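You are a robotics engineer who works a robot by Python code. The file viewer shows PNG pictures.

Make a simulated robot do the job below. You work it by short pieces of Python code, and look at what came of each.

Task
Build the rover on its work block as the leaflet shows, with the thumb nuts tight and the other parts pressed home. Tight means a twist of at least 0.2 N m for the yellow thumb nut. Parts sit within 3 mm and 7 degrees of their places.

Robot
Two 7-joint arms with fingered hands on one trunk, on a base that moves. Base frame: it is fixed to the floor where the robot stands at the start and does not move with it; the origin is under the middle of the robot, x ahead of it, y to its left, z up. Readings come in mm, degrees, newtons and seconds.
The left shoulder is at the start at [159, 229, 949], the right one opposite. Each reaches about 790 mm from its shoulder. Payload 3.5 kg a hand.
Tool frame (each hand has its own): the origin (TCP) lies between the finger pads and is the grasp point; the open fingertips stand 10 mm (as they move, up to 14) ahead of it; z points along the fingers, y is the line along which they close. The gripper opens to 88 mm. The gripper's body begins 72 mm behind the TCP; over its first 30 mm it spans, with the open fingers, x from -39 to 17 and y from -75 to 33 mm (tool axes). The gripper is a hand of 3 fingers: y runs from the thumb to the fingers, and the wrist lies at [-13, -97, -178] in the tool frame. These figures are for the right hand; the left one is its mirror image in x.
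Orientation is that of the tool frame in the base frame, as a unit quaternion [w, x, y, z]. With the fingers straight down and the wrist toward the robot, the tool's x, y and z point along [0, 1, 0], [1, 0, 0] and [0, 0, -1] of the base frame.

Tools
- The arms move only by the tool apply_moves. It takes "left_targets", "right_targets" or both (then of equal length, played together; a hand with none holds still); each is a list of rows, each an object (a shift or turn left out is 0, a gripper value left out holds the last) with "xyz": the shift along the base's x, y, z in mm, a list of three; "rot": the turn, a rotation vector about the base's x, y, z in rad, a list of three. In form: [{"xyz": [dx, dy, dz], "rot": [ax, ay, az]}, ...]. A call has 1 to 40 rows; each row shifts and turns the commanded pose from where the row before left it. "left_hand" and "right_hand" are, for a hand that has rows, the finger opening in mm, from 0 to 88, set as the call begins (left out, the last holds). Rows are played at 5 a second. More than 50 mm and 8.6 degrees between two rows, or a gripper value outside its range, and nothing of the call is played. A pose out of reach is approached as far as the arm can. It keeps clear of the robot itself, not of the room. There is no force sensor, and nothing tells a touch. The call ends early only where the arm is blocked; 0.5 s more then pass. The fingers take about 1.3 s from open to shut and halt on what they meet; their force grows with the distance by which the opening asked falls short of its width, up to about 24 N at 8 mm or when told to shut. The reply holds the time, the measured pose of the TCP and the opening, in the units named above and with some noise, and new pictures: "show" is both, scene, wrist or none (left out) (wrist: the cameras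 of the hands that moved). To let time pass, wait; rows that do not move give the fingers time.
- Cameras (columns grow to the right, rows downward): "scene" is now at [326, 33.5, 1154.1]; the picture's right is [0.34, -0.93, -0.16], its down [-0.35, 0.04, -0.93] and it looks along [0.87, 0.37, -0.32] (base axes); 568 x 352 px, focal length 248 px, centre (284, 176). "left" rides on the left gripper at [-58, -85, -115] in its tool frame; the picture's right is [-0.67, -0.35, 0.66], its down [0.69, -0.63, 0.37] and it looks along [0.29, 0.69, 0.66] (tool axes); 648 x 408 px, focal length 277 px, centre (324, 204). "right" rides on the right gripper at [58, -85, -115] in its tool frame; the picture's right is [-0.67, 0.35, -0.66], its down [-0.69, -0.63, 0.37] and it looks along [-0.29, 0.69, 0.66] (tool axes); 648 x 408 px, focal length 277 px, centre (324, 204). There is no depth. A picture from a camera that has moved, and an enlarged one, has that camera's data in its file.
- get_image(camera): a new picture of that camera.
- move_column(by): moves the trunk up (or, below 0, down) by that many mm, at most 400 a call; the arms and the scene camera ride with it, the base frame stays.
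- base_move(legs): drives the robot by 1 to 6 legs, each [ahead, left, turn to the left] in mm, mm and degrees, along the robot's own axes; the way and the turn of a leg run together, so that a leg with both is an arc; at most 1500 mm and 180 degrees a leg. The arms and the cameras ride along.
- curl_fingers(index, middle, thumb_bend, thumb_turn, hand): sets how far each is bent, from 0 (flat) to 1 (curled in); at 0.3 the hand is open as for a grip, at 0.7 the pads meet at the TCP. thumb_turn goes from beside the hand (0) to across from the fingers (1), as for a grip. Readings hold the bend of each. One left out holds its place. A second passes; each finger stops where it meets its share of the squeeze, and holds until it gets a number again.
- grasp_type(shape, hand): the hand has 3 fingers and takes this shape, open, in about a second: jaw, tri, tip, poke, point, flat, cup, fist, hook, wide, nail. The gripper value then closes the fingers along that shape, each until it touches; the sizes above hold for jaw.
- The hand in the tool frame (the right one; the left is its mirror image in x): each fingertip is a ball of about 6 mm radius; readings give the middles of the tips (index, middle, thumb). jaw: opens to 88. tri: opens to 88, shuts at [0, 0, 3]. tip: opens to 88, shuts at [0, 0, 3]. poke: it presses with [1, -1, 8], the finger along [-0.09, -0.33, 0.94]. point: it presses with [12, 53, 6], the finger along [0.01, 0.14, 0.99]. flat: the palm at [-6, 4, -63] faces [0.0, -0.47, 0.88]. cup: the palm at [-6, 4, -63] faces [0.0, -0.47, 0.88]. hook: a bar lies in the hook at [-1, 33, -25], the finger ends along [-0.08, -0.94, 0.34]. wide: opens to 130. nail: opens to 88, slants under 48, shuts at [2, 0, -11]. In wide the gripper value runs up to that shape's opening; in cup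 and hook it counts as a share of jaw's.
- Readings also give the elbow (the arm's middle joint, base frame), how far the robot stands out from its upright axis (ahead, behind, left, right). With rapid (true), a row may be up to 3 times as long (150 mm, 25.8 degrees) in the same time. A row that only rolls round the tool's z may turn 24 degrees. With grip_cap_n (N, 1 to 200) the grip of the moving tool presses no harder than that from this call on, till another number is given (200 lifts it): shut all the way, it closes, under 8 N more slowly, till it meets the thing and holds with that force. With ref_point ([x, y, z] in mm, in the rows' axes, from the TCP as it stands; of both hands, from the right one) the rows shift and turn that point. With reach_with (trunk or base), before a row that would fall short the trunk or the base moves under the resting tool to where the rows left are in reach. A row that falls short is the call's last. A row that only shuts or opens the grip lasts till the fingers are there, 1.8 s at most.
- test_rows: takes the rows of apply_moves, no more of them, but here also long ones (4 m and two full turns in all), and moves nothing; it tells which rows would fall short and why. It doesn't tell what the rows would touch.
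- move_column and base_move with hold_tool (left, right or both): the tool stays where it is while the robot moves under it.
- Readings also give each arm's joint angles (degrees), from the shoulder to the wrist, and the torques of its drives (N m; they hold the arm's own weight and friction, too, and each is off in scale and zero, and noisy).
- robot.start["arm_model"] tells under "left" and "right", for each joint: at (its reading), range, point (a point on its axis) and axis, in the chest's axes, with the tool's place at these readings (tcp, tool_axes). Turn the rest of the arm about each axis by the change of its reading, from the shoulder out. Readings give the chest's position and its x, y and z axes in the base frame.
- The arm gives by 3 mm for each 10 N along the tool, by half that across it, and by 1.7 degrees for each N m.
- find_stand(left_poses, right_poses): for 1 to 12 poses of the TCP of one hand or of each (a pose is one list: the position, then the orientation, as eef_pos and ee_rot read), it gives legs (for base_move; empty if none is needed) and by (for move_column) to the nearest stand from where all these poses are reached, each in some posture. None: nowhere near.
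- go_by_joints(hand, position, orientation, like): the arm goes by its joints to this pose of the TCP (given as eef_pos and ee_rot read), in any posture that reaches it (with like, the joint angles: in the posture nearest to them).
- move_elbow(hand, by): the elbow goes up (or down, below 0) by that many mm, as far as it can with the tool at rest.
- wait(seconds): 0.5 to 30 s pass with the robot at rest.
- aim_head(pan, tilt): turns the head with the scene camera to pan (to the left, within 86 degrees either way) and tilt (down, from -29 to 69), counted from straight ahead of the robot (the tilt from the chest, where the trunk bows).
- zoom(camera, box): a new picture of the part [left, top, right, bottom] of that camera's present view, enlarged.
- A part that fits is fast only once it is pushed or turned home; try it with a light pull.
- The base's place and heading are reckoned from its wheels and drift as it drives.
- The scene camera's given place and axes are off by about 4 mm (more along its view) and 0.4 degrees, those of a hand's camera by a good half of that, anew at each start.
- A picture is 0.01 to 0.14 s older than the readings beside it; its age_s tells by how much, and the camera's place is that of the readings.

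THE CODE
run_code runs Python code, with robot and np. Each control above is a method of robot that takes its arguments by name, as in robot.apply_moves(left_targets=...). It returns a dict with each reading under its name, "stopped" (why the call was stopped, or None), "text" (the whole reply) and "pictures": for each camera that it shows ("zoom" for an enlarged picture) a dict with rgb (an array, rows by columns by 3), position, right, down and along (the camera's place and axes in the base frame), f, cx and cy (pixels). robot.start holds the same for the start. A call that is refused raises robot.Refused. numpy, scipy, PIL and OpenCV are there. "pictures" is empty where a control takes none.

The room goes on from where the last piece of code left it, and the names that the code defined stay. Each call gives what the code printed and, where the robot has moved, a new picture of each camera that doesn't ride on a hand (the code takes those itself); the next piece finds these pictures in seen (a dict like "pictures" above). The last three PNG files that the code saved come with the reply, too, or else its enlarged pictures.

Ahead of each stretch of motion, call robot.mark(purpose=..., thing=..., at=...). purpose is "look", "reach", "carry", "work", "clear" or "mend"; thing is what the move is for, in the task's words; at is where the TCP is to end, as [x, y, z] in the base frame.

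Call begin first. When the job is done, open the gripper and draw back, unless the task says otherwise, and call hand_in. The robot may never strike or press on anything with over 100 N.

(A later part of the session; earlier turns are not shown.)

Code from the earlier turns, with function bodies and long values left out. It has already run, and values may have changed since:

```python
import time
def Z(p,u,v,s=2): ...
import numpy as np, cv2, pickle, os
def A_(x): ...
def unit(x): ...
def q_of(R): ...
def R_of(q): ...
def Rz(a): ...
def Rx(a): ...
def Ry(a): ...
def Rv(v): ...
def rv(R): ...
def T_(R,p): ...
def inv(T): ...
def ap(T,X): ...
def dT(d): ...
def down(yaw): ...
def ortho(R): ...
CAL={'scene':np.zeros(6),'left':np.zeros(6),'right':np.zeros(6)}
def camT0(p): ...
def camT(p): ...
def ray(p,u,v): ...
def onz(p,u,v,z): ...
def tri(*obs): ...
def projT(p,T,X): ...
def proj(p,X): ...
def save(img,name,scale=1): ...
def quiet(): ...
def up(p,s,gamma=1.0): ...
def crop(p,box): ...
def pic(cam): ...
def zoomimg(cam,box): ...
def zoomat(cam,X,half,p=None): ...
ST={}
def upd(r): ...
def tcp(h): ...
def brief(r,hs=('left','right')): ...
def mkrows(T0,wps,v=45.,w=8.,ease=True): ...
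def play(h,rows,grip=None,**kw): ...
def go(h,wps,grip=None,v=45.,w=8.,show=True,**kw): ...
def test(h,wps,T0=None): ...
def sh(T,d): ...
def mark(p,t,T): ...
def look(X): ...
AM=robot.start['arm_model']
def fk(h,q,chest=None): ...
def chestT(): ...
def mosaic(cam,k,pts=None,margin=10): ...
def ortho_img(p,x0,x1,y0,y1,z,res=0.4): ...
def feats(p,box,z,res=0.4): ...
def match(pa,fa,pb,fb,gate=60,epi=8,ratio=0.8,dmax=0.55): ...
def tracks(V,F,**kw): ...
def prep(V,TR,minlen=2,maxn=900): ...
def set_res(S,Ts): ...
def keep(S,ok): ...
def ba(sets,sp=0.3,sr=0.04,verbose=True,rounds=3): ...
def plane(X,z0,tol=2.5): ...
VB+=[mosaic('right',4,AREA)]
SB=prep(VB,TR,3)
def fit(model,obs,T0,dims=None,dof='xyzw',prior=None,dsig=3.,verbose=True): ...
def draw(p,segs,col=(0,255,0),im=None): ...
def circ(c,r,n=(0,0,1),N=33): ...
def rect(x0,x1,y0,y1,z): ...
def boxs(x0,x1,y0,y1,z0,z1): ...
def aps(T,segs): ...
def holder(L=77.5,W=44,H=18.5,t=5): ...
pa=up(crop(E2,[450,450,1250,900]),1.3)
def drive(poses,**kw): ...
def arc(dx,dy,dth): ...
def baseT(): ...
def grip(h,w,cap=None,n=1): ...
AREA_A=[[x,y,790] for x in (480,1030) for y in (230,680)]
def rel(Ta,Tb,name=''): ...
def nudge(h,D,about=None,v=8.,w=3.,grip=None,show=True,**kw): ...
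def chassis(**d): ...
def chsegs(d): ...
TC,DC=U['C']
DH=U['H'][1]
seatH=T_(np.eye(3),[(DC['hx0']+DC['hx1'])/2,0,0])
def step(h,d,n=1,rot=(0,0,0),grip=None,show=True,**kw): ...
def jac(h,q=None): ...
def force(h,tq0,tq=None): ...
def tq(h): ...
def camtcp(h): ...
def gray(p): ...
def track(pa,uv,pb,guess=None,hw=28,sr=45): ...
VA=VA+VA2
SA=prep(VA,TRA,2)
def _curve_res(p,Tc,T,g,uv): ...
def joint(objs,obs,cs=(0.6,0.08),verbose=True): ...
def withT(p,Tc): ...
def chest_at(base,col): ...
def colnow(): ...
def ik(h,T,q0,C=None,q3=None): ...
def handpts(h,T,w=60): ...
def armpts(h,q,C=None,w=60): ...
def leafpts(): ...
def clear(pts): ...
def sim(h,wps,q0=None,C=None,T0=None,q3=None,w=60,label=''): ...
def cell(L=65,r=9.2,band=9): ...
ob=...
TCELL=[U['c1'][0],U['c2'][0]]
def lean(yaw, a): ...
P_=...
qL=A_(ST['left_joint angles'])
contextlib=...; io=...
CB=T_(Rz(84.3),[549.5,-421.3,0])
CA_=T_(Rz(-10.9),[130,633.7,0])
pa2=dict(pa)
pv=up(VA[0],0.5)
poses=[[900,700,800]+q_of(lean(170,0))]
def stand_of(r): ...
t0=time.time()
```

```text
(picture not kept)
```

```python
def quietly(f,*a,**k):
    with contextlib.redirect_stdout(io.StringIO()): return f(*a,**k)
F_=(245,540,-35);C=chest_at(F_,118)
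c2p=T_(lean(-15.6,0),[791,260,797]);c2q=T_(lean(-177,0),[554,538,827])
c1p=T_(lean(-105.5,10),[751,273,797]);c1q=T_(lean(-87,30),[574,539,833])
up_=lambda T,z: sh(T,[0,0,z])
q=sim('left',[up_(c2p,200),up_(c2p,50),c2p,up_(c2p,60),T_(lean(-60,0),[800,470,900]),T_(lean(-140,0),[650,540,900]),up_(c2q,60),c2q,up_(c2q,70),T_(lean(-120,10),[750,460,900]),up_(c1p,60),c1p,up_(c1p,60),T_(lean(-95,20),[750,480,900]),up_(c1q,60),c1q],None,C)
quiet()
```

```text
q [ 106.   45.  -69.   90.  101. -116.  124.] err 0 margin 26(j5) leaf/wall/table [ 70. 226. 244.] elbow [ 744.  580. 1138.]
 q [  88.   39.  -69.   92.   79. -108.  124.] err 0 margin 47(j7) leaf/wall/table [ 35. 226.  95.] elbow [ 746.  582. 1034.]
 q [  82.   37.  -69.   89.   71. -104.  123.] err 0 margin 49(j7) leaf/wall/table [ 49. 226.  45.] elbow [739. 582. 999.]
 q [  89.   40.  -69.   92.   81. -108.  125.] err 0 margin 47(j7) leaf/wall/table [ 32. 226.  75.] elbow [ 747.  582. 1041.]
 q [ 80.  94. -69. 125.  89. -54.  50.] err 0 margin 19(j4) leaf/wall/table [ 47. 216. 116.] elbow [ 712.  838. 1130.]
 q [ 78. 102. -69. 134. 150. -67. -50.] err 0 margin 10(j4) leaf/wall/table [131. 241. 148.] elbow [ 686.  868. 1147.]
 q [ 82.  85. -69. 143. 148. -79. -52.] err 0 margin 1(j4) leaf/wall/table [113. 238. 135.] elbow [ 736.  801. 1112.]
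 q [ 70.  79. -69. 141. 134. -77. -53.] err 0 margin 1(j4) leaf/wall/table [114. 235.  75.] elbow [ 740.  797. 1065.]
 q [ 84.  85. -69. 144. 150. -80. -52.] err 0 margin 0(j4) leaf/wall/table [112. 236. 110.] elbow [ 734.  802. 1119.]
 q [ 82.  82. -69. 105. 151. -76. -30.] err 0 margin 8(j4) leaf/wall/table [ 97. 174. 145.] elbow [ 741.  791. 1107.]
 q [ 86.  50. -69.  82. 128. -66.  -9.] err 0 margin 19(j5) leaf/wall/table [109. 181. 104.] elbow [ 761.  636. 1051.]
 q [ 80.  47. -69.  78. 124. -62. -14.] err 0 margin 38(j5) leaf/wall/table [111. 203.  44.] elbow [ 755.  631. 1015.]
 q [ 86.  50. -69.  82. 128. -66.  -9.] err 0 margin 36(j5) leaf/wall/table [111. 203.  74.] elbow [ 761.  636. 1051.]
 q [ 78.  91. -69. 110. 149. -63. -14.] err 0 margin 15(j5) leaf/wall/table [114. 176. 114.] elbow [ 720.  830. 1117.]
 q [ 65. 112. -69. 149. 140. -34.  -9.] err 0 margin -5(j4) leaf/wall/table [117. 215. 131.] elbow [ 647.  899. 1166.]
 q [ 53. 104. -69. 145. 124. -27.  -8.] err 0 margin -3(j4) leaf/wall/table [123. 295.  71.] elbow [ 673.  888. 1127.]
at 60 s; pictures: q.png
```

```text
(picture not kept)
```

```python
def evalpose(h,T,qseed,C,w=60):
    q,e=ik(h,T,qseed,C);rg=A_(AM[h]['range']);pts,P=armpts(h,q,C,w)
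    return q,e,np.minimum(q-rg[:,0],rg[:,1]-q).min(),min(clear(pts)[:2])
seeds={'c2p':(c2p,[82,37,-69,89,71,-104,123]),'c2q':(up_(c2q,40),[70,79,-69,135,134,-77,-53]),'c1p':(c1p,[80,47,-69,78,124,-62,-14]),'c1q':(up_(c1q,40),[53,100,-69,135,124,-27,-8]),
'm1p':(P_['mot1pick'],[104,53,-69,83,65,-102,58]),'m2p':(P_['mot2pick'],[84,93,-69,96,108,-14,61])}
res=[]
for col in (118,160,200):
 for y_ in (560,620,680):
  for hd in (-15,-30,-45):
   for gap in (145,175):
    b=(436-0.0575*y_-gap,y_,hd);C=chest_at(b,col);o={}
    for n,(T,s) in seeds.items():
        q,e,m,c=evalpose('left',T,s,C);o[n]=-99 if e>1 else round(m)
    res.append((min(o[k] for k in ('c2p','c2q','c1p','c1q')),min(o.values()),col,A_(b).round(0).tolist(),o))
res.sort(key=lambda a:-a[0]);[print(r_) for r_ in res[:6]]
res.sort(key=lambda a:-a[1]);[print(r_) for r_ in res[:4]]
quiet()
```

```text
(12, -99, 200, [259.0, 560.0, -30.0], {'c2p': 35, 'c2q': 19, 'c1p': 35, 'c1q': 12, 'm1p': -99, 'm2p': -15})
(12, -99, 200, [225.0, 620.0, -45.0], {'c2p': 47, 'c2q': 19, 'c1p': 29, 'c1q': 12, 'm1p': -99, 'm2p': 26})
(11, -99, 118, [259.0, 560.0, -15.0], {'c2p': 23, 'c2q': 18, 'c1p': 25, 'c1q': 11, 'm1p': -99, 'm2p': 20})
(11, -99, 160, [255.0, 620.0, -30.0], {'c2p': 27, 'c2q': 22, 'c1p': 14, 'c1q': 11, 'm1p': -99, 'm2p': 7})
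(10, -99, 160, [229.0, 560.0, -30.0], {'c2p': 42, 'c2q': 17, 'c1p': 33, 'c1q': 10, 'm1p': -99, 'm2p': -6})
(9, -99, 118, [225.0, 620.0, -30.0], {'c2p': 34, 'c2q': 19, 'c1p': 28, 'c1q': 9, 'm1p': -99, 'm2p': 19})
(8, 8, 200, [229.0, 560.0, -45.0], {'c2p': 57, 'c2q': 11, 'c1p': 36, 'c1q': 8, 'm1p': 23, 'm2p': 41})
(4, 4, 118, [229.0, 560.0, -30.0], {'c2p': 48, 'c2q': 11, 'c1p': 35, 'c1q': 4, 'm1p': 27, 'm2p': 12})
(2, 2, 200, [259.0, 560.0, -45.0], {'c2p': 51, 'c2q': 6, 'c1p': 43, 'c1q': 2, 'm1p': 42, 'm2p': 55})
(1, 1, 160, [229.0, 560.0, -45.0], {'c2p': 51, 'c2q': 4, 'c1p': 38, 'c1q': 1, 'm1p': 50, 'm2p': 44})
at 60 s; pictures: q.png
```

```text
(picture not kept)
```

```python
mark('reach','cell',[791,260,797])
upd(robot.move_column(by=50))
drive([(228,585,-35)])
look([680,430,800]);brief(upd(robot.wait(seconds=0.5)))
c1=up(zoomat('scene',[563,535,820],130),2,0.7)
save(draw(c1,aps(TC,chsegs(DC))),'a.png')
VF=[mosaic('scene',4,AREA_A),mosaic('left',4,AREA_A)]
save(up(VF[1],0.3),'b.png')
```

```text
t 63.7 base [229.0, 583.8, -35.4] chest [240.2, 572.4, 1132.1] trunk [-209.0, 246.0] stopped None []
took 2.200000000000003 stands out [506.0, 261.0, 525.0, 545.0]
left pos [ 731.7  537.  1294. ] w 88.0 elbow [ 654.3  842.1 1308.6] q [ 131.   85.  -69.  102.  142. -121.   90.] tq [ 7.57 -1.85  3.04 -2.67 -0.23 -0.03 -0.05]
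right pos [ 466.1  180.2 1179.8] w 85.6 elbow [ 137.3   54.8 1233.8] q [ 97.  83. -43. 120. 131. -97.  48.] tq [ 8.88  2.47  4.53 -1.7  -0.15  0.12  0.19]
t 65.5 base [228.9, 583.9, -35.4] chest [239.8, 572.9, 1132.1] trunk [-209.0, 246.0] stopped None []
at 65 s; pictures: scene, a.png, b.png
```

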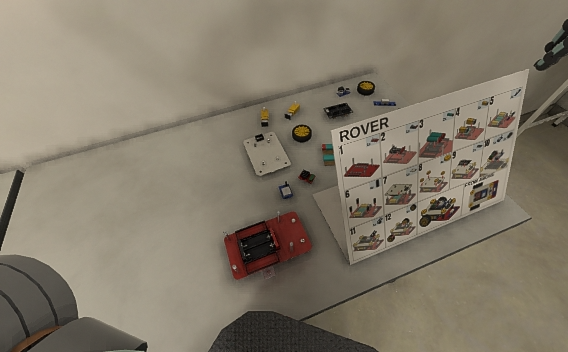

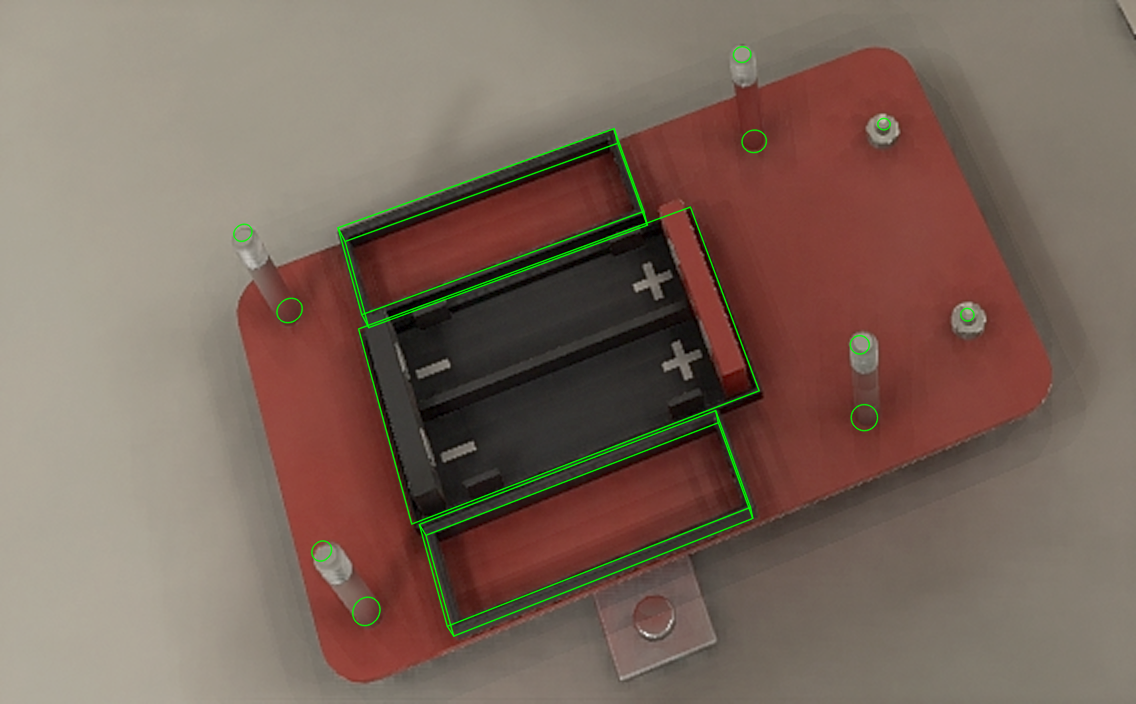

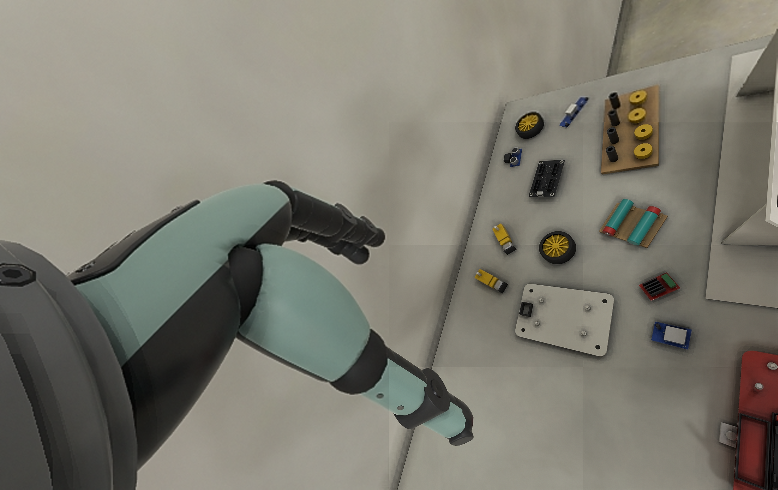

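```python
def pitch(R,a): return R@Rx(-a)   # a>0: the wrist comes forward over the TCP
c2p=T_(pitch(lean(-15.6,0),8),[791,260,797]);print('wrist',ap(c2p,[13,-97,-178]))
W1=T_(c2p[:3,:3],[815,300,980])
sim('left',[W1,up_(c2p,45),c2p])
mark('reach','cell',c2p)
go('left',W1,grip=32)
VF+=[mosaic('left',3,AREA_A)]
go('left',up_(c2p,40))
VF+=[mosaic('left',2)]
d2=up(zoomat('left',[780,265,795],75),2,0.8);save(d2,'a.png')
```

```text
wrist [678.12 305.01 959.77]
 q [  90.   40.  -69.   83.   76. -103.  115.] err 0 margin 33(j5) leaf/wall/table [ 62. 205. 222.] elbow [ 708.  632. 1135.]
 q [ 78.  25. -69.  69.  55. -93. 114.] err 0 margin 48(j2) leaf/wall/table [ 18. 214.  84.] elbow [ 671.  589. 1044.]
 q [ 74.  21. -69.  63.  48. -87. 112.] err 0 margin 44(j2) leaf/wall/table [ 24. 232.  39.] elbow [ 657.  585. 1018.]
left pos [815.5 300.3 980.5] w 31.5 elbow [ 710.4  634.8 1181.1] q [100.  43. -84.  86.  81. -94. 118.] tq [14.57  4.37  4.63 -1.17 -0.36 -0.18 -0.08]
t 68.8 base [228.9, 583.9, -35.4] chest [240.8, 571.5, 1131.4] trunk [-209.0, 246.0] stopped None ["left joints allow a turn about the tool's z of: [130.0, -70.0]"]
  err [0.5 0.3 0.5] [ 0.21  0.03 -0.12]
left pos [789.9 261.7 838. ] w 31.5 elbow [ 684.8  581.  1096.6] q [ 89.  28. -89.  72.  65. -85. 124.] tq [14.36  3.69  4.05 -0.7  -0.4  -0.18 -0.08]
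t 70.5 base [228.9, 583.9, -35.4] chest [240.6, 571.5, 1131.9] trunk [-209.0, 246.0] stopped None ["left joints allow a turn about the tool's z of: [60.0, -50.0]"]
  err [-1.1  1.7  1. ] [-0.25 -0.32 -0.14]
at 70 s; pictures: scene, a.png
```

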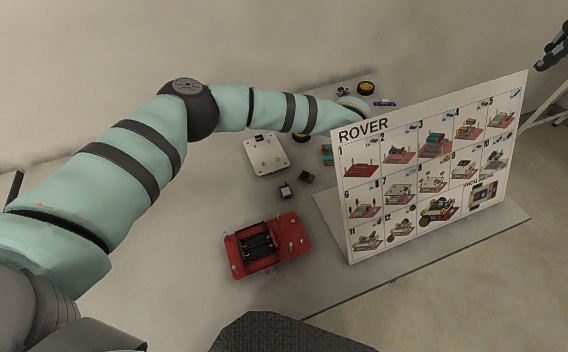

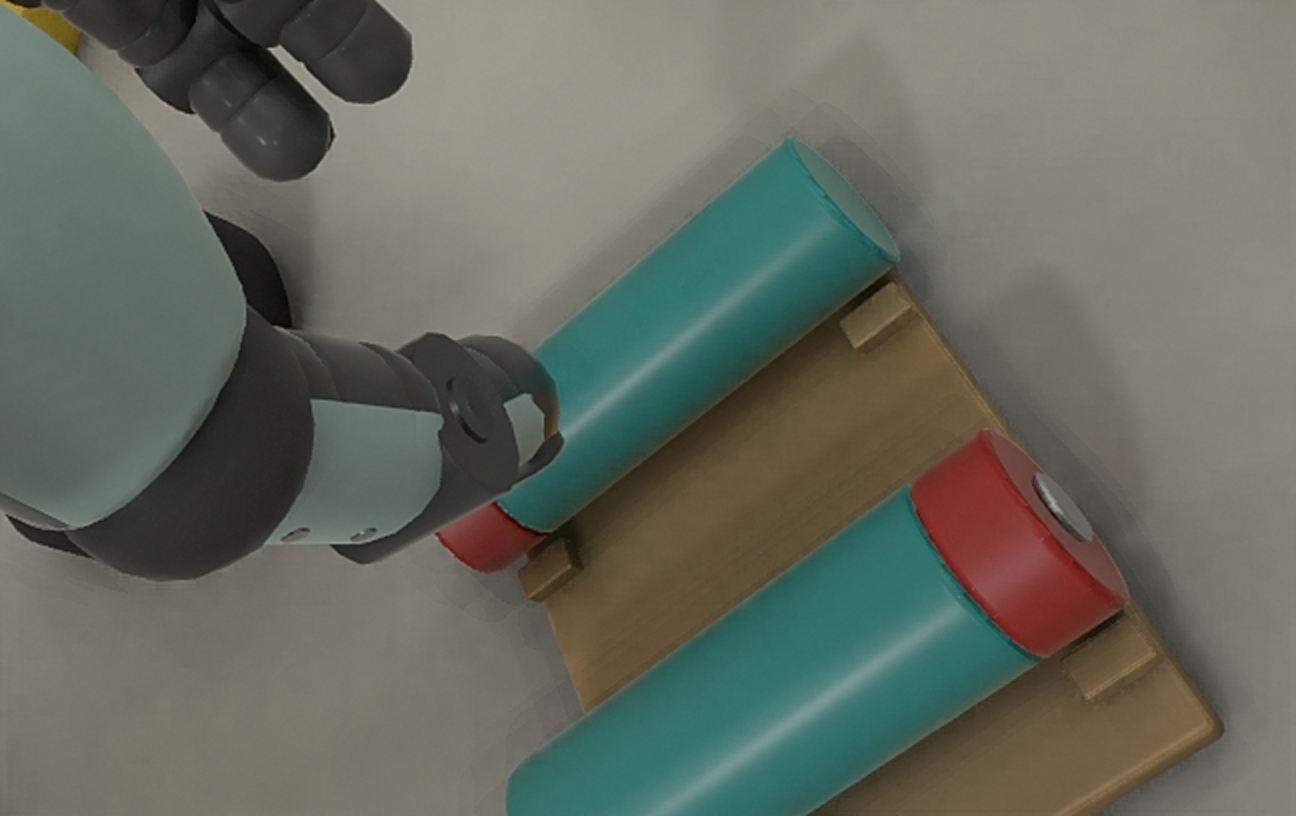

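```python
def pitch(R,a): return R@Rx(a)
open('lib10.py','a').write('''
def pitch(R,a): return R@Rx(a)
def lean(yaw,a): return down(yaw)@Ry(-a)
def up_(T,z): return sh(T,[0,0,z])
import io,contextlib
def quietly(f,*a,**k):
    with contextlib.redirect_stdout(io.StringIO()): return f(*a,**k)
''')
BOXF=(470,1090,0,680)
FF=[feats(p,BOXF,795) for p in VF];TRF=tracks(VF,FF,epi=4);SF=prep(VF,TRF,2);print(np.bincount(SF['vi']))
x,out=ba([SB,SA,SF],sp=0.5,sr=0.08)
CAL['scene']=x[:6].copy();CAL['left']=x[6:12].copy();CAL['right']=x[12:18].copy()
ob3=ob+[(d2,{'c1':{'side':[(600,697),(880,507),(830,800),(1020,672)],'band':[(912,510),(960,588),(1020,648)],'pos':[(985,432),(1128,600),(1020,530)],'nub':(1064,505),'neg':[(507,795),(525,758)]},
 'c2':{'side':[(560,331),(770,155),(570,521),(870,281)],'neg':[(792,140),(898,260),(835,215),(850,180)],'band':[(500,505),(530,529)],'pos':[(440,540),(480,570)]}})]
U=joint({'c1':dict(m=cell,T=TCELL[0],dims=dict(L=64.5,r=9.,band=9),dof='xyzw',dsig=.5),'c2':dict(m=cell,T=TCELL[1],dims=dict(L=64.5,r=9.,band=9),dof='xyzw',dsig=.5)},ob3)
q=withT(d2,U['cams'][2]);S=[]
for k in ('c1','c2'):
    M=cell(**U[k][1]);S+=aps(U[k][0],[M['neg'],M['pos'],M['band']])
save(draw(q,S),'a.png',0.6)
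```

```text
[553 446 420 249]
set 0 n 598 med err mrad 0.238 view dev rms [0.33 0.17 0.25 0.03 0.06 0.01]
set 1 n 571 med err mrad 0.158 view dev rms [0.13 0.14 0.16 0.02 0.03 0.03]
set 2 n 517 med err mrad 0.229 view dev rms [0.2  0.31 0.07 0.04 0.02 0.02]
scene [-3.61 -1.61 -6.84  0.69  0.1  -0.39] +- [0.87 0.76 0.95 0.07 0.06 0.09]
left [ 1.76 -0.27 -0.42  0.05  0.02  0.04] +- [1.04 1.01 1.06 0.09 0.08 0.09]
right [-1.83 -1.31  2.35 -0.11  0.12 -0.09] +- [0.81 0.73 0.89 0.07 0.07 0.09]
c1 [750.   274.45 790.32] [   0.      0.   -106.72] sd [0.7  0.78 0.86 0.19] {'L': 64.28, 'r': 8.98, 'band': 9.29}
c2 [789.09 262.09 789.22] [ 0.    0.   73.81] sd [0.71 0.86 0.87 0.26] {'L': 64.38, 'r': 8.86, 'band': 9.16}
 rms 1.15 [('s0.nub', 4.03), ('l1.neg', 0.81), ('l2.neg', 0.76)] cam dev [0.55 0.35 0.81]
at 70 s; pictures: a.png
```

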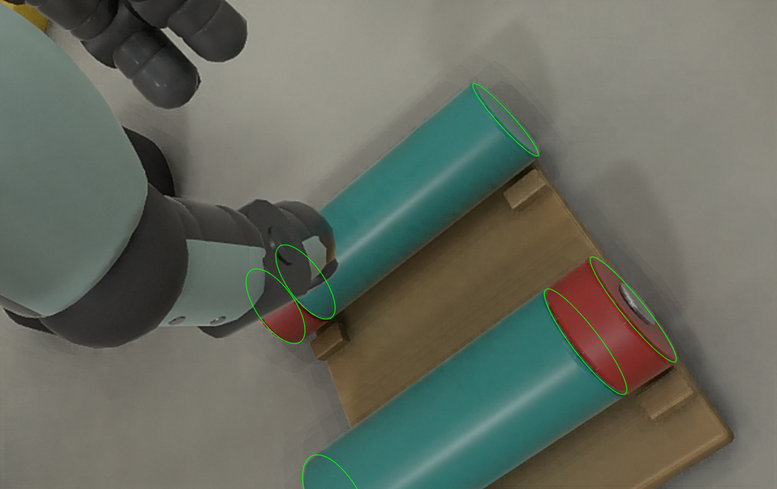

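```python
def cut(p,X,half,size=900,gamma=0.8):
    c=proj(p,X);d=ap(inv(camT(p)),X)[2];w=half*p['f']/d
    q=crop(p,[c[0]-w,c[1]-w*0.7,c[0]+w,c[1]+w*0.7]);s=size/q['rgb'].shape[1]
    im=cv2.resize(q['rgb'],None,fx=s,fy=s,interpolation=cv2.INTER_CUBIC);q=dict(q,rgb=(255*(im/255.)**gamma).astype('uint8'),f=q['f']*s,cx=q['cx']*s,cy=q['cy']*s);return q
d3=cut(VF[2],[770,268,790],70);save(draw(d3,S),'a.png')
d4=cut(VF[1],[770,268,790],70);save(draw(d4,S),'b.png')
X=out[2][0];m=(np.abs(X[:,0]-770)<60)&(np.abs(X[:,1]-268)<55);print(np.sort(X[m,2]).round(1))
print(np.sort(X[:,2])[:40].round(1))
```

```text
[781.9 783.9 785.7 787.8 795.5 796.6 796.7 797.1 798.7 800.  802.9]
[692.2 696.6 726.6 730.1 734.7 768.3 772.9 775.3 776.  776.5 777.7 778.2 778.2 778.5 778.6 778.6 778.6 778.6 778.7 778.7 778.7 778.8 778.8 778.8 778.8 778.9
 779.  779.1 779.1 779.2 779.3 779.3 779.4 779.4 779.5 779.6 779.6 779.6 779.7 779.7]
at 70 s; pictures: a.png, b.png
```

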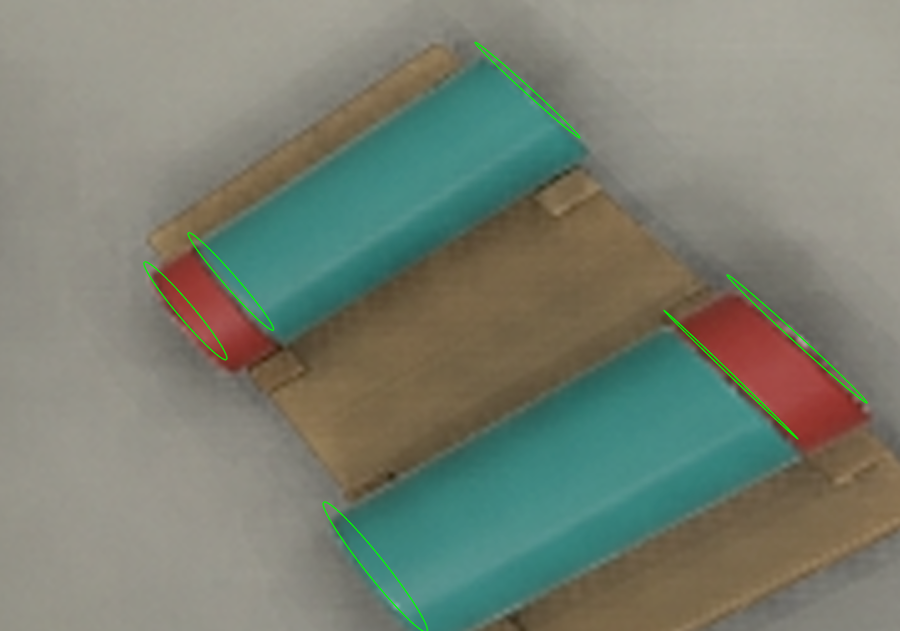

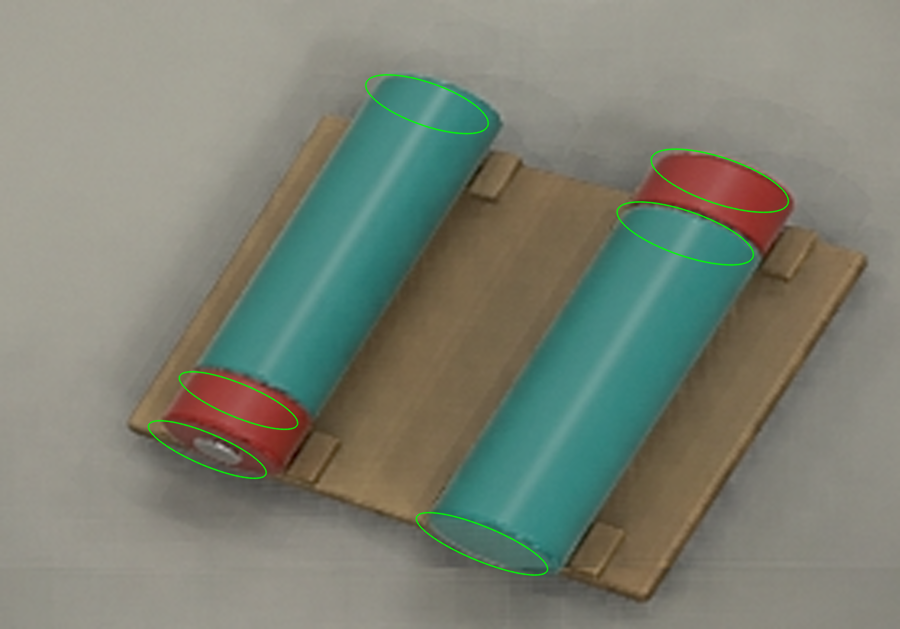

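```python
d3['px']=2.5;d4['px']=2.5
ob4=[ob3[2],(d3,{'c2':{'side':[(230,223),(460,75),(300,330),(560,168)],'neg':[(490,60),(588,151)],'pos':[(152,278),(230,371)]},'c1':{'side':[(370,498),(640,345),(500,600),(770,469)],'pos':[(735,294),(872,415)]}}),
 (d4,{'c2':{'side':[(215,340),(360,112),(330,392),(470,183)],'nub':(217,451),'neg':[(410,73),(470,88)]},'c1':{'side':[(450,482),(600,250),(580,537),(730,305)],'pos':[(700,151),(770,175)],'neg':[(470,556),(540,575)]}})]
U=joint({'c1':dict(m=cell,T=TCELL[0],dims=dict(L=64.5,r=9.,band=9),dof='xyzw',dsig=.5),'c2':dict(m=cell,T=TCELL[1],dims=dict(L=64.5,r=9.,band=9),dof='xyzw',dsig=.5)},ob4)
TCELL=[U['c1'][0],U['c2'][0]];DCELL=U['c1'][1]
def yawof(T): return np.degrees(np.arctan2(T[1,0],T[0,0]))
R_=pitch(lean(yawof(TCELL[1])-90,0),6)
c2p=T_(R_,TCELL[1][:3,3]-R_@A_([2,0,3])+[0,0,1.5]);print(c2p[:3,3],ap(c2p,[13,-97,-178]),ST['left_fingertips'])
print(ap(c2p,ST['left_fingertips']))
sim('left',[up_(c2p,22),c2p]);print(camtcp('left'),tcp('left')[:3,3])
quiet()
```

```text
c1 [749.63 275.19 789.14] [   0.     0.  -106.8] sd [0.5  0.56 1.   0.19] {'L': 64.18, 'r': 9.02, 'band': 9.29}
c2 [787.77 262.61 789.4 ] [ 0.    0.   73.68] sd [0.5  0.64 1.02 0.27] {'L': 63.99, 'r': 8.9, 'band': 9.21}
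 rms 0.39 [('l1.side', 0.87), ('l0.neg', 0.74), ('l0.side', 0.34)] cam dev [0.46 0.47 0.27]
[787.51 260.6  793.88] [716.44 294.96 981.05] [[-4.7, 22.4, 4.3], [9.0, 21.0, 2.5], [0.5, -22.3, 1.6]]
[[807.14 249.96 787.26]
 [809.83 263.45 789.2 ]
 [766.21 267.36 794.62]]
 q [ 89.  24. -89.  57.  81. -75. 104.] err 0 margin 47(j2) leaf/wall/table [ 23. 226.  61.] elbow [ 671.  564. 1093.]
 q [ 87.  22. -89.  54.  79. -73. 103.] err 0 margin 45(j2) leaf/wall/table [ 37. 226.  39.] elbow [ 665.  560. 1078.]
[789.49 260.95 836.07] [789.9 261.7 838. ]
at 70 s; pictures: q.png
```

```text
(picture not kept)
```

```python
Mx=np.diag([-1,1,1,1.]);Ms=[]
for p in VB+VA+VF:
    if p['cam']!='scene':
        s=p['st'];h=p['cam'];M=inv(T_(R_of(s[h+'_ee_rot']),A_(s[h+'_eef_pos'])))@camT0(p)
        Ms.append(M if h=='right' else Mx@M@Mx)
print(A_([M[:3,3] for M in Ms]).T)
Mm=T_(ortho(np.mean([M[:3,:3] for M in Ms],0)),np.median([M[:3,3] for M in Ms],0));print(Mm.round(4).tolist())
print(A_([np.degrees(rv(Mm[:3,:3].T@M[:3,:3])) for M in Ms]).std(0))
MOUNT={'right':Mm,'left':Mx@Mm@Mx}
lib11=r'''
_TC={}
def tcp_read(h): return T_(R_of(ST[h+'_ee_rot']),A_(ST[h+'_eef_pos']))
def tcp(h):
    if _TC.get(h,(None,))[0]!=ST['t']: _TC[h]=(ST['t'],camT0(pic(h))@inv(MOUNT[h]))
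    return _TC[h][1].copy()
def yawof(T): return np.degrees(np.arctan2(T[1,0],T[0,0]))
def cut(p,X,half,size=900,gamma=0.8):
    c=proj(p,X);d=ap(inv(camT(p)),X)[2];w=half*p['f']/d
    q=crop(p,[c[0]-w,c[1]-w*0.7,c[0]+w,c[1]+w*0.7]);s=size/q['rgb'].shape[1]
    im=cv2.resize(q['rgb'],None,fx=s,fy=s,interpolation=cv2.INTER_CUBIC);q=dict(q,rgb=(255*(im/255.)**gamma).astype('uint8'),f=q['f']*s,cx=q['cx']*s,cy=q['cy']*s);return q
def view(cam,X,half,s=1.6,g=0.75): return up(zoomat(cam,X,half),s,g)
'''
open('lib11.py','w').write(lib11);exec(lib11)
c2p=up_(c2p,0.8)
mark('reach','cell',c2p)
go('left',[(up_(c2p,22),15),(c2p,10)])
grip('left',0,12)
mark('carry','cell',[554,538,827])
go('left',[(up_(tcp('left'),35),15)])
d2=view('left',tcp('left')[:3,3],60);save(d2,'a.png');print(ST['left_fingertips'])
```

```text
[[  60.17   58.69   57.52   58.51   59.67   58.14   60.18   58.52   56.6    56.35   58.82]
 [ -85.15  -85.33  -83.49  -84.59  -85.13  -84.12  -86.03  -84.23  -85.03  -86.3   -84.97]
 [-113.53 -115.49 -114.16 -114.98 -114.53 -113.74 -114.56 -115.46 -112.1  -112.85 -112.72]]
[[-0.6703, -0.6853, -0.2847, 58.5164], [0.3482, -0.6293, 0.6948, -85.0279], [-0.6553, 0.3666, 0.6604, -114.1609], [0.0, 0.0, 0.0, 1.0]]
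[0.07 0.06 0.07]
left pos [787.2 259.4 793.9] w 31.5 elbow [ 669.4  566.4 1072.5] q [ 85.  23. -84.  56.  76. -77. 104.] tq [15.09  4.44  3.37 -0.18 -0.25 -0.09 -0.03]
t 72.1 base [228.9, 583.9, -35.4] chest [240.6, 571.4, 1131.9] trunk [-209.0, 246.0] stopped None ["left joints allow a turn about the tool's z of: [80.0, -30.0]"]
  err [ 0.2   0.1  -0.31] [0.18 0.15 0.17]
width 15.8 tips [[-4.8, 10.5, 2.6], [8.6, 11.4, 2.2], [0.0, -15.1, 1.2]] pos [787.4, 260.8, 795.2] None
left pos [787.3 259.8 830.5] w 15.7 elbow [ 680.2  568.6 1094.1] q [ 89.  26. -84.  60.  80. -80. 105.] tq [15.72  4.69  3.78 -0.3  -0.22 -0.16 -0.05]
t 75.2 base [228.9, 583.9, -35.4] chest [240.7, 571.3, 1131.8] trunk [-209.0, 246.0] stopped None ["left joints allow a turn about the tool's z of: [90.0, -30.0]"]
  err [ 1.79 -2.34 -0.27] [-0.08 -0.12 -0.05]
[[-4.8, 10.5, 2.6], [8.6, 12.2, 1.6], [-0.7, -14.0, 1.1]]
at 75 s; pictures: scene, a.png
```

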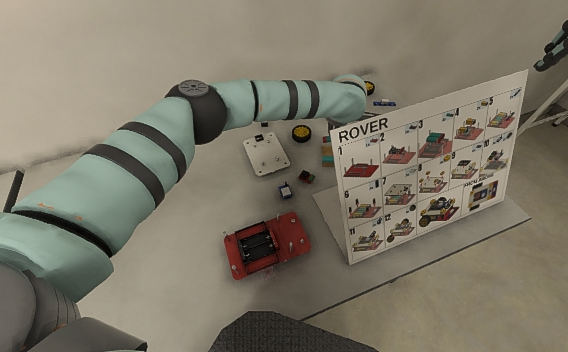

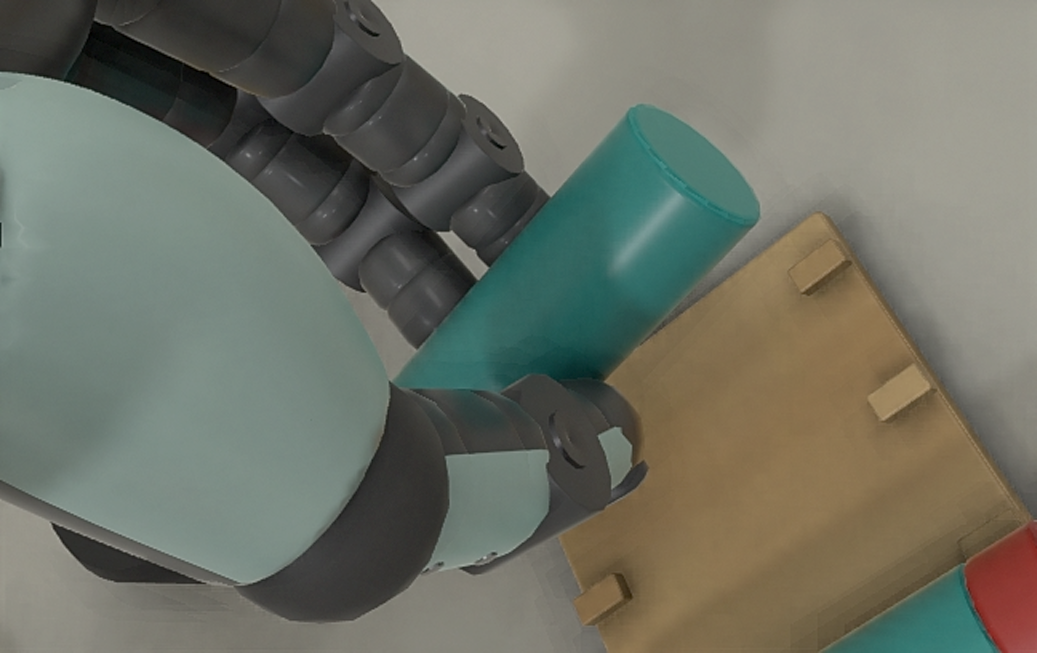

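```python
o={'side':[(420,352),(600,142),(620,364),(735,247)],'neg':[(640,104),(759,210),(690,190),(715,135)]}
Tn=tcp('left')
U=joint({'c':dict(m=cell(**DCELL),T=Tn@inv(c2p)@TCELL[1],dof='xyzvw',prior=[3,3,3,5,5,5])},[(d2,{'c':o})],cs=(.01,.01))
Ic=inv(Tn)@U['c'][0];print(Ic)
HX=seatH[0,3]
def cell_goal(side,z): return TC@T_(np.eye(3),[HX,side*10.3,z])
def roll_fit(Tobj,I,Rwant):
    """tool pose that puts the (round) object at Tobj, with the free spin about its x axis chosen nearest to Rwant"""
    c=[Tobj@T_(Rx(a),[0,0,0])@inv(I) for a in np.arange(-180,180,1.)]
    return min(c,key=lambda T:np.linalg.norm(rv(T[:3,:3]@Rwant.T)))
c2q=roll_fit(cell_goal(-1,11.2),Ic,lean(-177,0));print(c2q)
path=[sh(Tn,[15,25,60]),T_(lean(-65,0),[790,450,915]),T_(lean(-135,0),[660,540,905]),up_(c2q,65),(up_(c2q,22),20)]
sim('left',path)
quiet()
```

```text
c [789.34 261.06 826.09] [ 0.04  8.52 73.55] sd [0.37 0.82 1.28 0.86 0.68] 
 rms 0.4 [('l0.neg', 0.53), ('l0.side', 0.21)] cam dev [0.]
[[ 0.99  0.01  0.15  2.32]
 [ 0.02 -0.99 -0.1  -0.26]
 [ 0.15  0.1  -0.98  3.62]
 [ 0.    0.    0.    1.  ]]
[[  0.07  -1.     0.01 553.14]
 [ -0.99  -0.08  -0.15 540.41]
 [  0.15   0.    -0.99 824.59]
 [  0.     0.     0.     1.  ]]
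 q [ 93.  34. -84.  68.  87. -84. 104.] err 0 margin 53(j2) leaf/wall/table [ 48. 207. 107.] elbow [ 694.  596. 1132.]
 q [ 85.  76. -84. 109.  85. -47.  44.] err 0 margin 35(j4) leaf/wall/table [ 62. 210. 141.] elbow [ 711.  815. 1173.]
 q [ 81.  87. -84. 120. 142. -58. -52.] err 0 margin 22(j5) leaf/wall/table [131. 247. 153.] elbow [ 690.  866. 1180.]
 q [ 80.  78. -84. 132. 137. -65. -70.] err 0 margin 12(j4) leaf/wall/table [128. 264. 137.] elbow [ 708.  828. 1159.]
 q [ 73.  74. -84. 129. 130. -62. -72.] err 0 margin 15(j4) leaf/wall/table [141. 262.  94.] elbow [ 711.  823. 1128.]
at 75 s; pictures: q.png
```

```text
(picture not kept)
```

```python
mark('carry','cell',c2q)
go('left',path)
Xs=cell_goal(-1,20)[:3,3]
c1=view('scene',Xs,80,2);save(c1,'a.png')
d2=view('left',Xs,70,2);save(d2,'b.png')
```

```text
left pos [550.6 542.6 846.3] w 15.8 elbow [ 705.1  838.2 1093.9] q [ 61.  73. -70. 130. 128. -71. -64.] tq [ 8.41  5.78  3.63  1.33  0.28  0.16 -0.01]
t 81.1 base [228.9, 583.9, -35.4] chest [241.5, 573.3, 1130.3] trunk [-209.0, 246.0] stopped None ["left joints allow a turn about the tool's z of: [150.0, -50.0]"]
  err [ 0.11  2.06 -0.2 ] [0.43 0.04 0.23]
at 81 s; pictures: scene, a.png, b.png
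```

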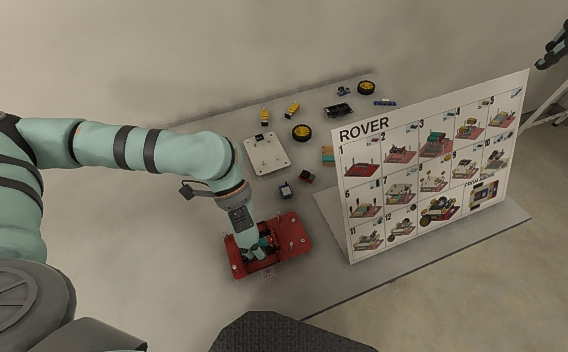

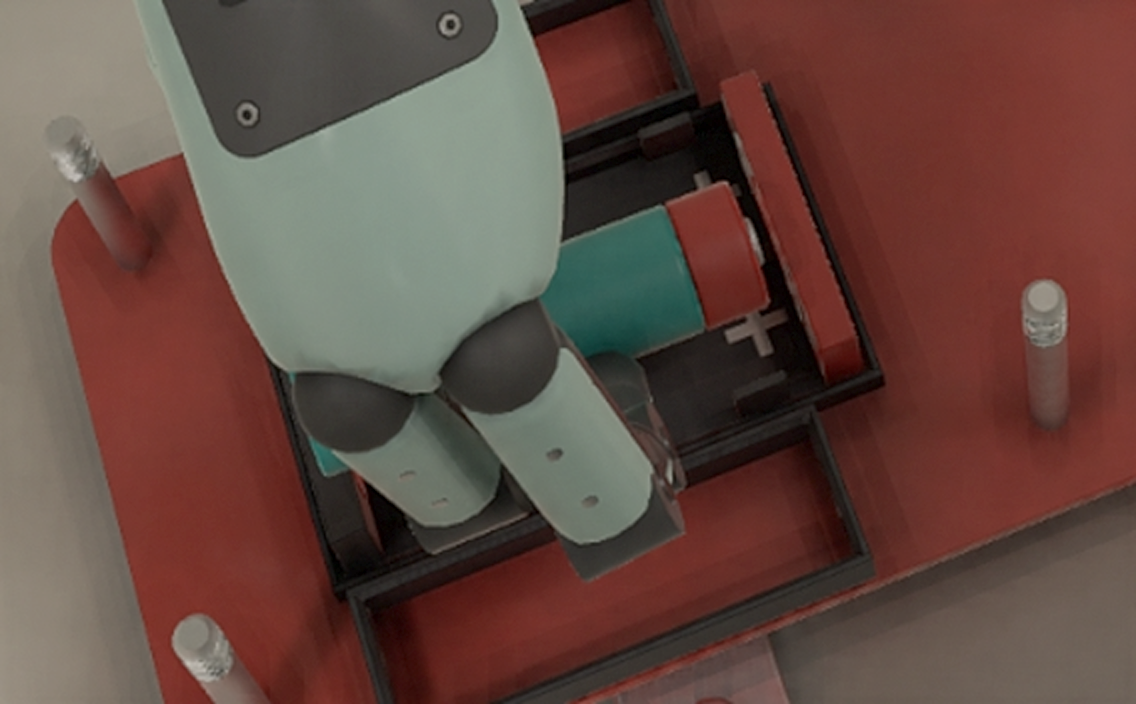

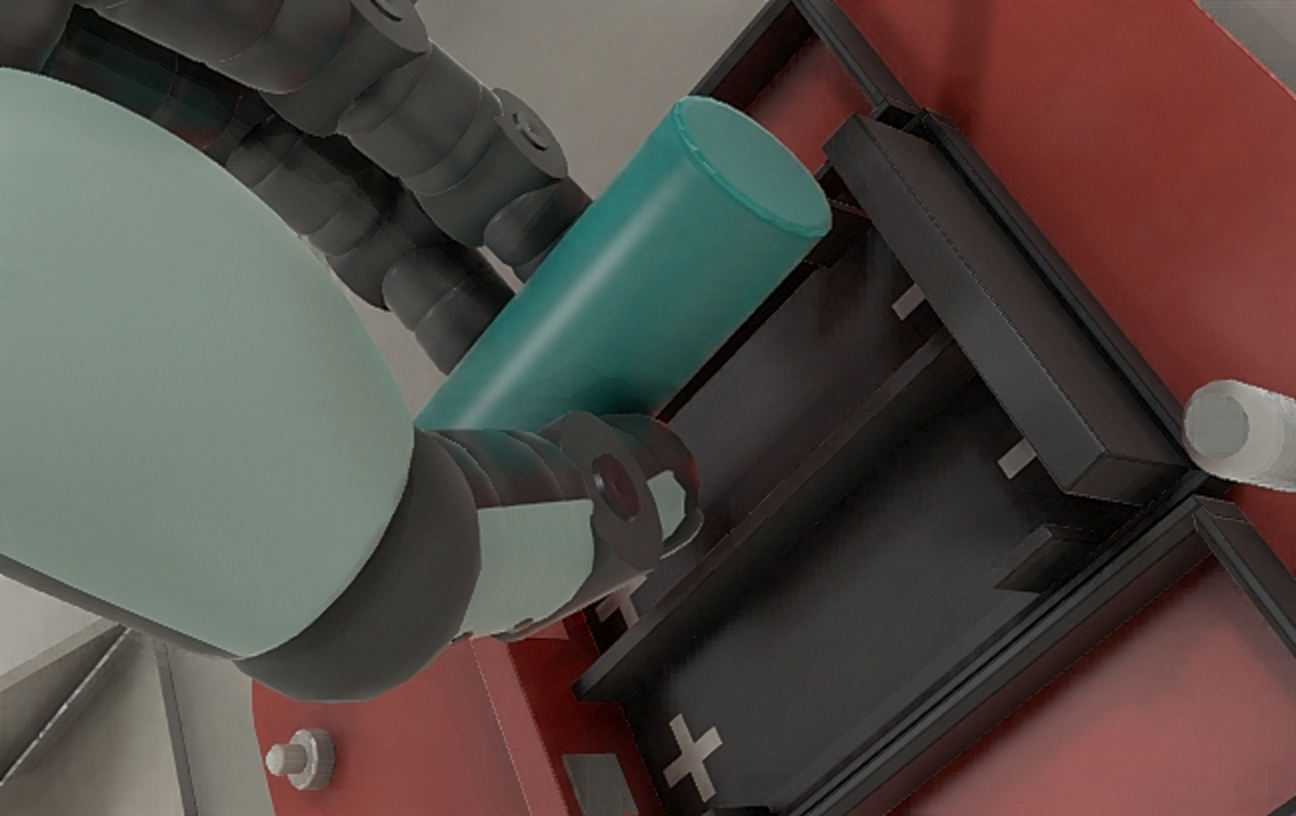

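```python
def rover(plx=23,ply=10.3,fz=2,dvh=9):
    M=chassis(**DC)
    for k,v in holder(**DH).items(): M['H'+k]=[v[0]+HX,v[1],v[2]]
    M['plusL']=[plx,ply,fz];M['plusR']=[plx,-ply,fz]
    M['divL']=[[HX-33,0.9,dvh],[HX+33,0.9,dvh]];M['divR']=[[HX-33,-0.9,dvh],[HX+33,-0.9,dvh]]
    return M
o1={'C':{'srL':(63,128),'srR':(193,632),'sfR':(1044,295),'hfR':(886,378),'mriR':(346,592),'mfiR':(816,406),'mfoR':(874,568),'HrtoL':(755,72),'HrtiL':(721,84),'plusR':(757,326),'mfiL':(697,97)},
    'c':{'side':[(580,237),(700,190),(650,352),(740,318)],'band':[(667,207),(705,329)],'pos':[(726,182),(768,303)],'neg':[(326,474)]}}
o2={'C':{'srL':(1217,425),'pL':(274,760),'HbtoL':(1107,451),'HbtiL':(1066,492),'HbtoR':(858,113),'HbtiR':(824,148),'plusL':(693,755),'mriL':(1196,496),'divR':[(620,638),(900,370)]},
    'c':{'side':[(440,391),(650,139),(670,397),(810,254)],'neg':[(692,97),(831,215),(750,205),(775,130)]}}
Tn=tcp('left')
U=joint({'C':dict(m=rover,T=TC,dims=dict(plx=23,ply=10.3,fz=2,dvh=9),prior=[3,3,2,.2,.2,1],dsig=3),'c':dict(m=cell(**DCELL),T=Tn@Ic,dof='xyzvw')},[(c1,o1),(d2,o2)])
DR=U['C'][1]
D=inv(U['C'][0])@U['c'][0];print(D[:3,3]-[HX,-10.3,11.2],np.degrees(D[:3,0]))
quiet()
```

```text
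C [565.29 534.42 810.31] [ -0.07  -0.29 -86.51] sd [0.62 0.7  0.66 0.15 0.15 0.11] {'plx': 23.24, 'ply': 11.51, 'fz': 2.45, 'dvh': 9.33}
c [554.61 540.4  846.3 ] [ -5.95   1.75 -86.49] sd [0.61 0.68 0.64 0.4  0.27] 
 rms 11.79 [('l1.pL', 60.03), ('s0.plusR', 2.08), ('s0.mfoR', 1.46)] cam dev [0.59 0.62]
[-3.51 -0.04 24.81] [57.26  0.03 -2.03]
at 81 s; pictures: q.png
```

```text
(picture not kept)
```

```python
o2['C']['pR']=o2['C'].pop('pL')
U=joint({'C':dict(m=rover,T=TC,dims=dict(plx=23,ply=10.3,fz=2,dvh=9),prior=[3,3,2,.2,.2,1],dsig=3),'c':dict(m=cell(**DCELL),T=Tn@Ic,dof='xyzvw')},[(c1,o1),(d2,o2)])
DR=U['C'][1]
D=inv(U['C'][0])@U['c'][0];print(D[:3,3]-[HX,-10.3,11.2],np.degrees(D[:3,0]))
M=cell(**DCELL)
S=aps(U['C'][0],chsegs(DC)+boxs(HX-DH['L']/2,HX+DH['L']/2,-DH['W']/2,DH['W']/2,0,DH['H']))+aps(U['c'][0],[M['neg'],M['pos'],M['band']])
save(draw(withT(c1,U['cams'][0]),S),'a.png',0.8)
```

```text
C [565.7  534.7  810.76] [ -0.04  -0.05 -86.28] sd [0.61 0.7  0.62 0.14 0.12 0.09] {'plx': 23.51, 'ply': 10.82, 'fz': 2.21, 'dvh': 9.9}
c [554.89 540.61 846.85] [ -5.95   1.59 -86.36] sd [0.61 0.69 0.62 0.4  0.27] 
 rms 0.53 [('s0.mfoR', 1.53), ('s0.plusR', 1.41), ('s0.mfiL', 0.8)] cam dev [0.6  0.62]
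[-3.64 -0.13 24.89] [57.27 -0.08 -1.64]
at 81 s; pictures: a.png
```

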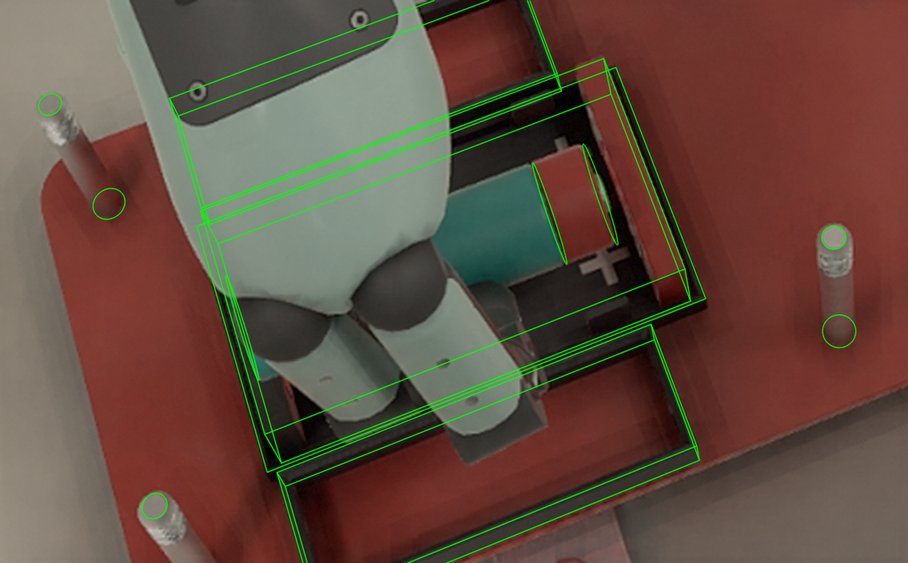

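```python
lib12=r'''
def servo(h,Tg,tol=0.35,v=10.,n=2,grip=None):
    go(h,[Tg],v=v,w=4.,show=False,grip=grip)
    for i in range(n):
        T=tcp(h);e=Tg[:3,3]-T[:3,3];er=np.degrees(rv(Tg[:3,:3]@T[:3,:3].T))
        if np.linalg.norm(e[:2])<tol and abs(e[2])<1.5 and np.linalg.norm(er)<0.6: break
        step(h,e,1,rot=np.radians(er),show=False)
    T=tcp(h);print(h,'servo err',T[:3,3]-Tg[:3,3],np.degrees(rv(T[:3,:3]@Tg[:3,:3].T)),'fixes',i)
def lower(h,steps,d=(0,0,-1),Fmax=12,tq0=None,P0=None,per=3.):
    tq0=tq(h) if tq0 is None else tq0;P0=tcp(h)[:3,3] if P0 is None else P0;d=unit(d);s=0
    for a in steps:
        step(h,d*a,max(1,int(np.ceil(abs(a)/per))),show=False);s+=a;F=force(h,tq0);m=tcp(h)[:3,3]-P0
        print(' cmd %.1f moved %.1f side'%(s,m@d),m-d*(m@d),'F',F.round(1),'w',ST[h+'_gripper_width'],ST['stopped'] or '')
        if F@d>Fmax: break
    return tq0,P0
'''
open('lib12.py','w').write(lib12);exec(lib12)
TC=U['C'][0];Ic=inv(Tn)@U['c'][0]
goal=lambda z: roll_fit(TC@T_(np.eye(3),[HX-0.45,-10.6,z]),Ic,Tn[:3,:3])
mark('carry','cell',goal(11.2))
servo('left',goal(27.5))
tq0,P0=lower('left',[6,4,3,3],Fmax=5)
d2=view('left',cell_goal(-1,14)[:3,3],70,1.6);save(d2,'b.png')
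```

```text
left servo err [ 0.4  -0.37 -1.07] [-0.13 -0.17 -0.16] fixes 1
 cmd 6.0 moved 5.1 side [-0.11  0.72  0.  ] F [-0.7 -0.5 -1.9] w 15.1 
 cmd 10.0 moved 10.3 side [0.43 1.44 0.  ] F [-0.  -1.  -2.5] w 14.5 
 cmd 13.0 moved 10.9 side [0.88 0.73 0.  ] F [ 0.   1.1 -5.9] w 14.6
at 86 s; pictures: scene, b.png
```

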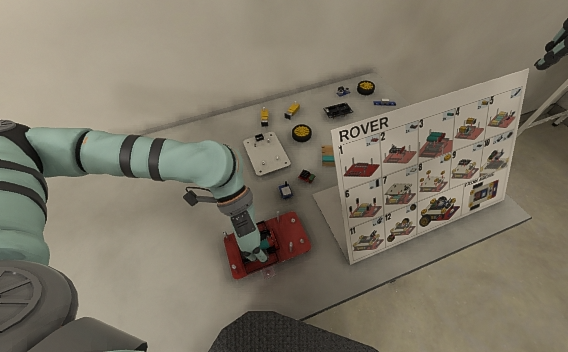

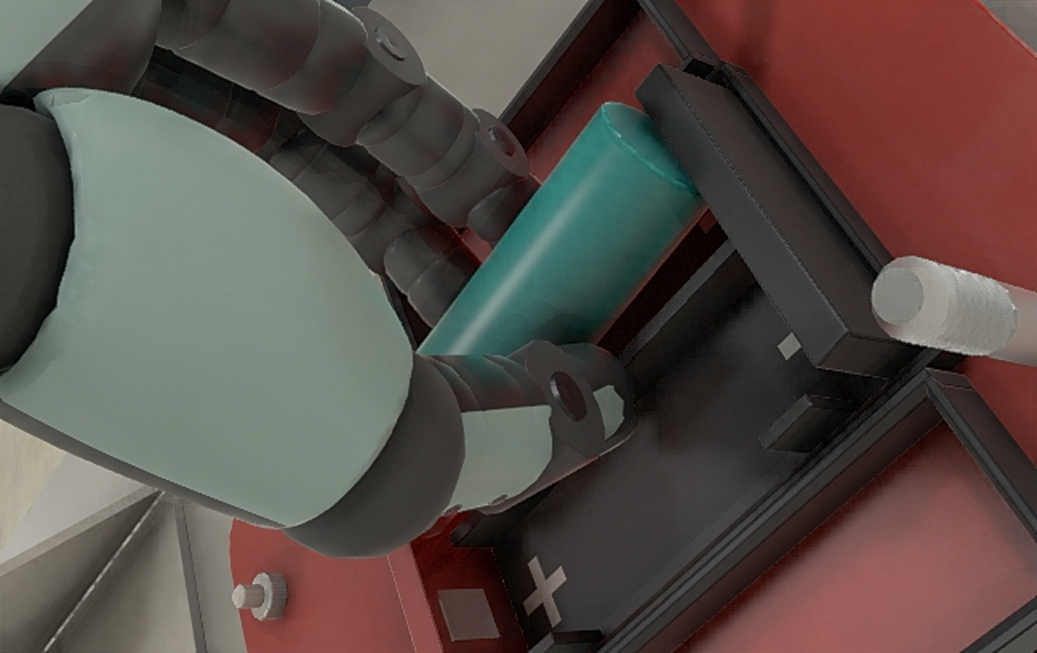

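```python
mark('work','cell',cell_goal(-1,28))
grip('left',26)
yawC=yawof(TC)
Tp=lambda side,z: T_(down(yawC-90),ap(TC,[HX-2,side*10.6,z]))
go('left',[Tp(-1,37)],v=12,show=False)
grip('left',0,24)
d2=view('left',cell_goal(-1,14)[:3,3],70,1.2);save(d2,'a.png')
tq0,P0=lower('left',[6,4,3,3,3],Fmax=20)
d3=view('left',cell_goal(-1,14)[:3,3],70,1.2);save(d3,'b.png');print(ST['left_fingertips'],ap(inv(TC),tcp('left')[:3,3]))
```

```text
width 24.3 tips [[-4.7, 13.9, 2.4], [8.4, 15.9, 1.4], [0.5, -19.0, 2.7]] pos [554.7, 540.6, 825.4] None
width 0.0 tips [[-5.6, -1.3, 2.1], [10.8, 1.4, 2.2], [0.6, 1.2, 0.3]] pos [551.9, 539.8, 844.9] None
 cmd 6.0 moved 3.2 side [-0.31 -1.33  0.  ] F [-2.3  0.5 -4.3] w 0.0 
 cmd 10.0 moved 4.3 side [-0.75 -1.1   0.  ] F [-1.4  3.2 -6.2] w 0.0 
 cmd 13.0 moved 6.5 side [ 0.56 -0.54  0.  ] F [-5.4  1.4 -9.7] w 0.0 
 cmd 16.0 moved 8.2 side [-0.58  0.41  0.  ] F [ -4.2   0.2 -14.5] w 0.0 
 cmd 19.0 moved 7.6 side [ 0.14 -1.15  0.  ] F [ -6.1   1.4 -21.8] w 0.0 
[[-3.5, -5.9, 0.2], [9.9, -0.9, 0.3], [3.0, 2.6, -0.3]] [ -3.91 -10.95  24.72]
at 95 s; pictures: scene, a.png, b.png
```

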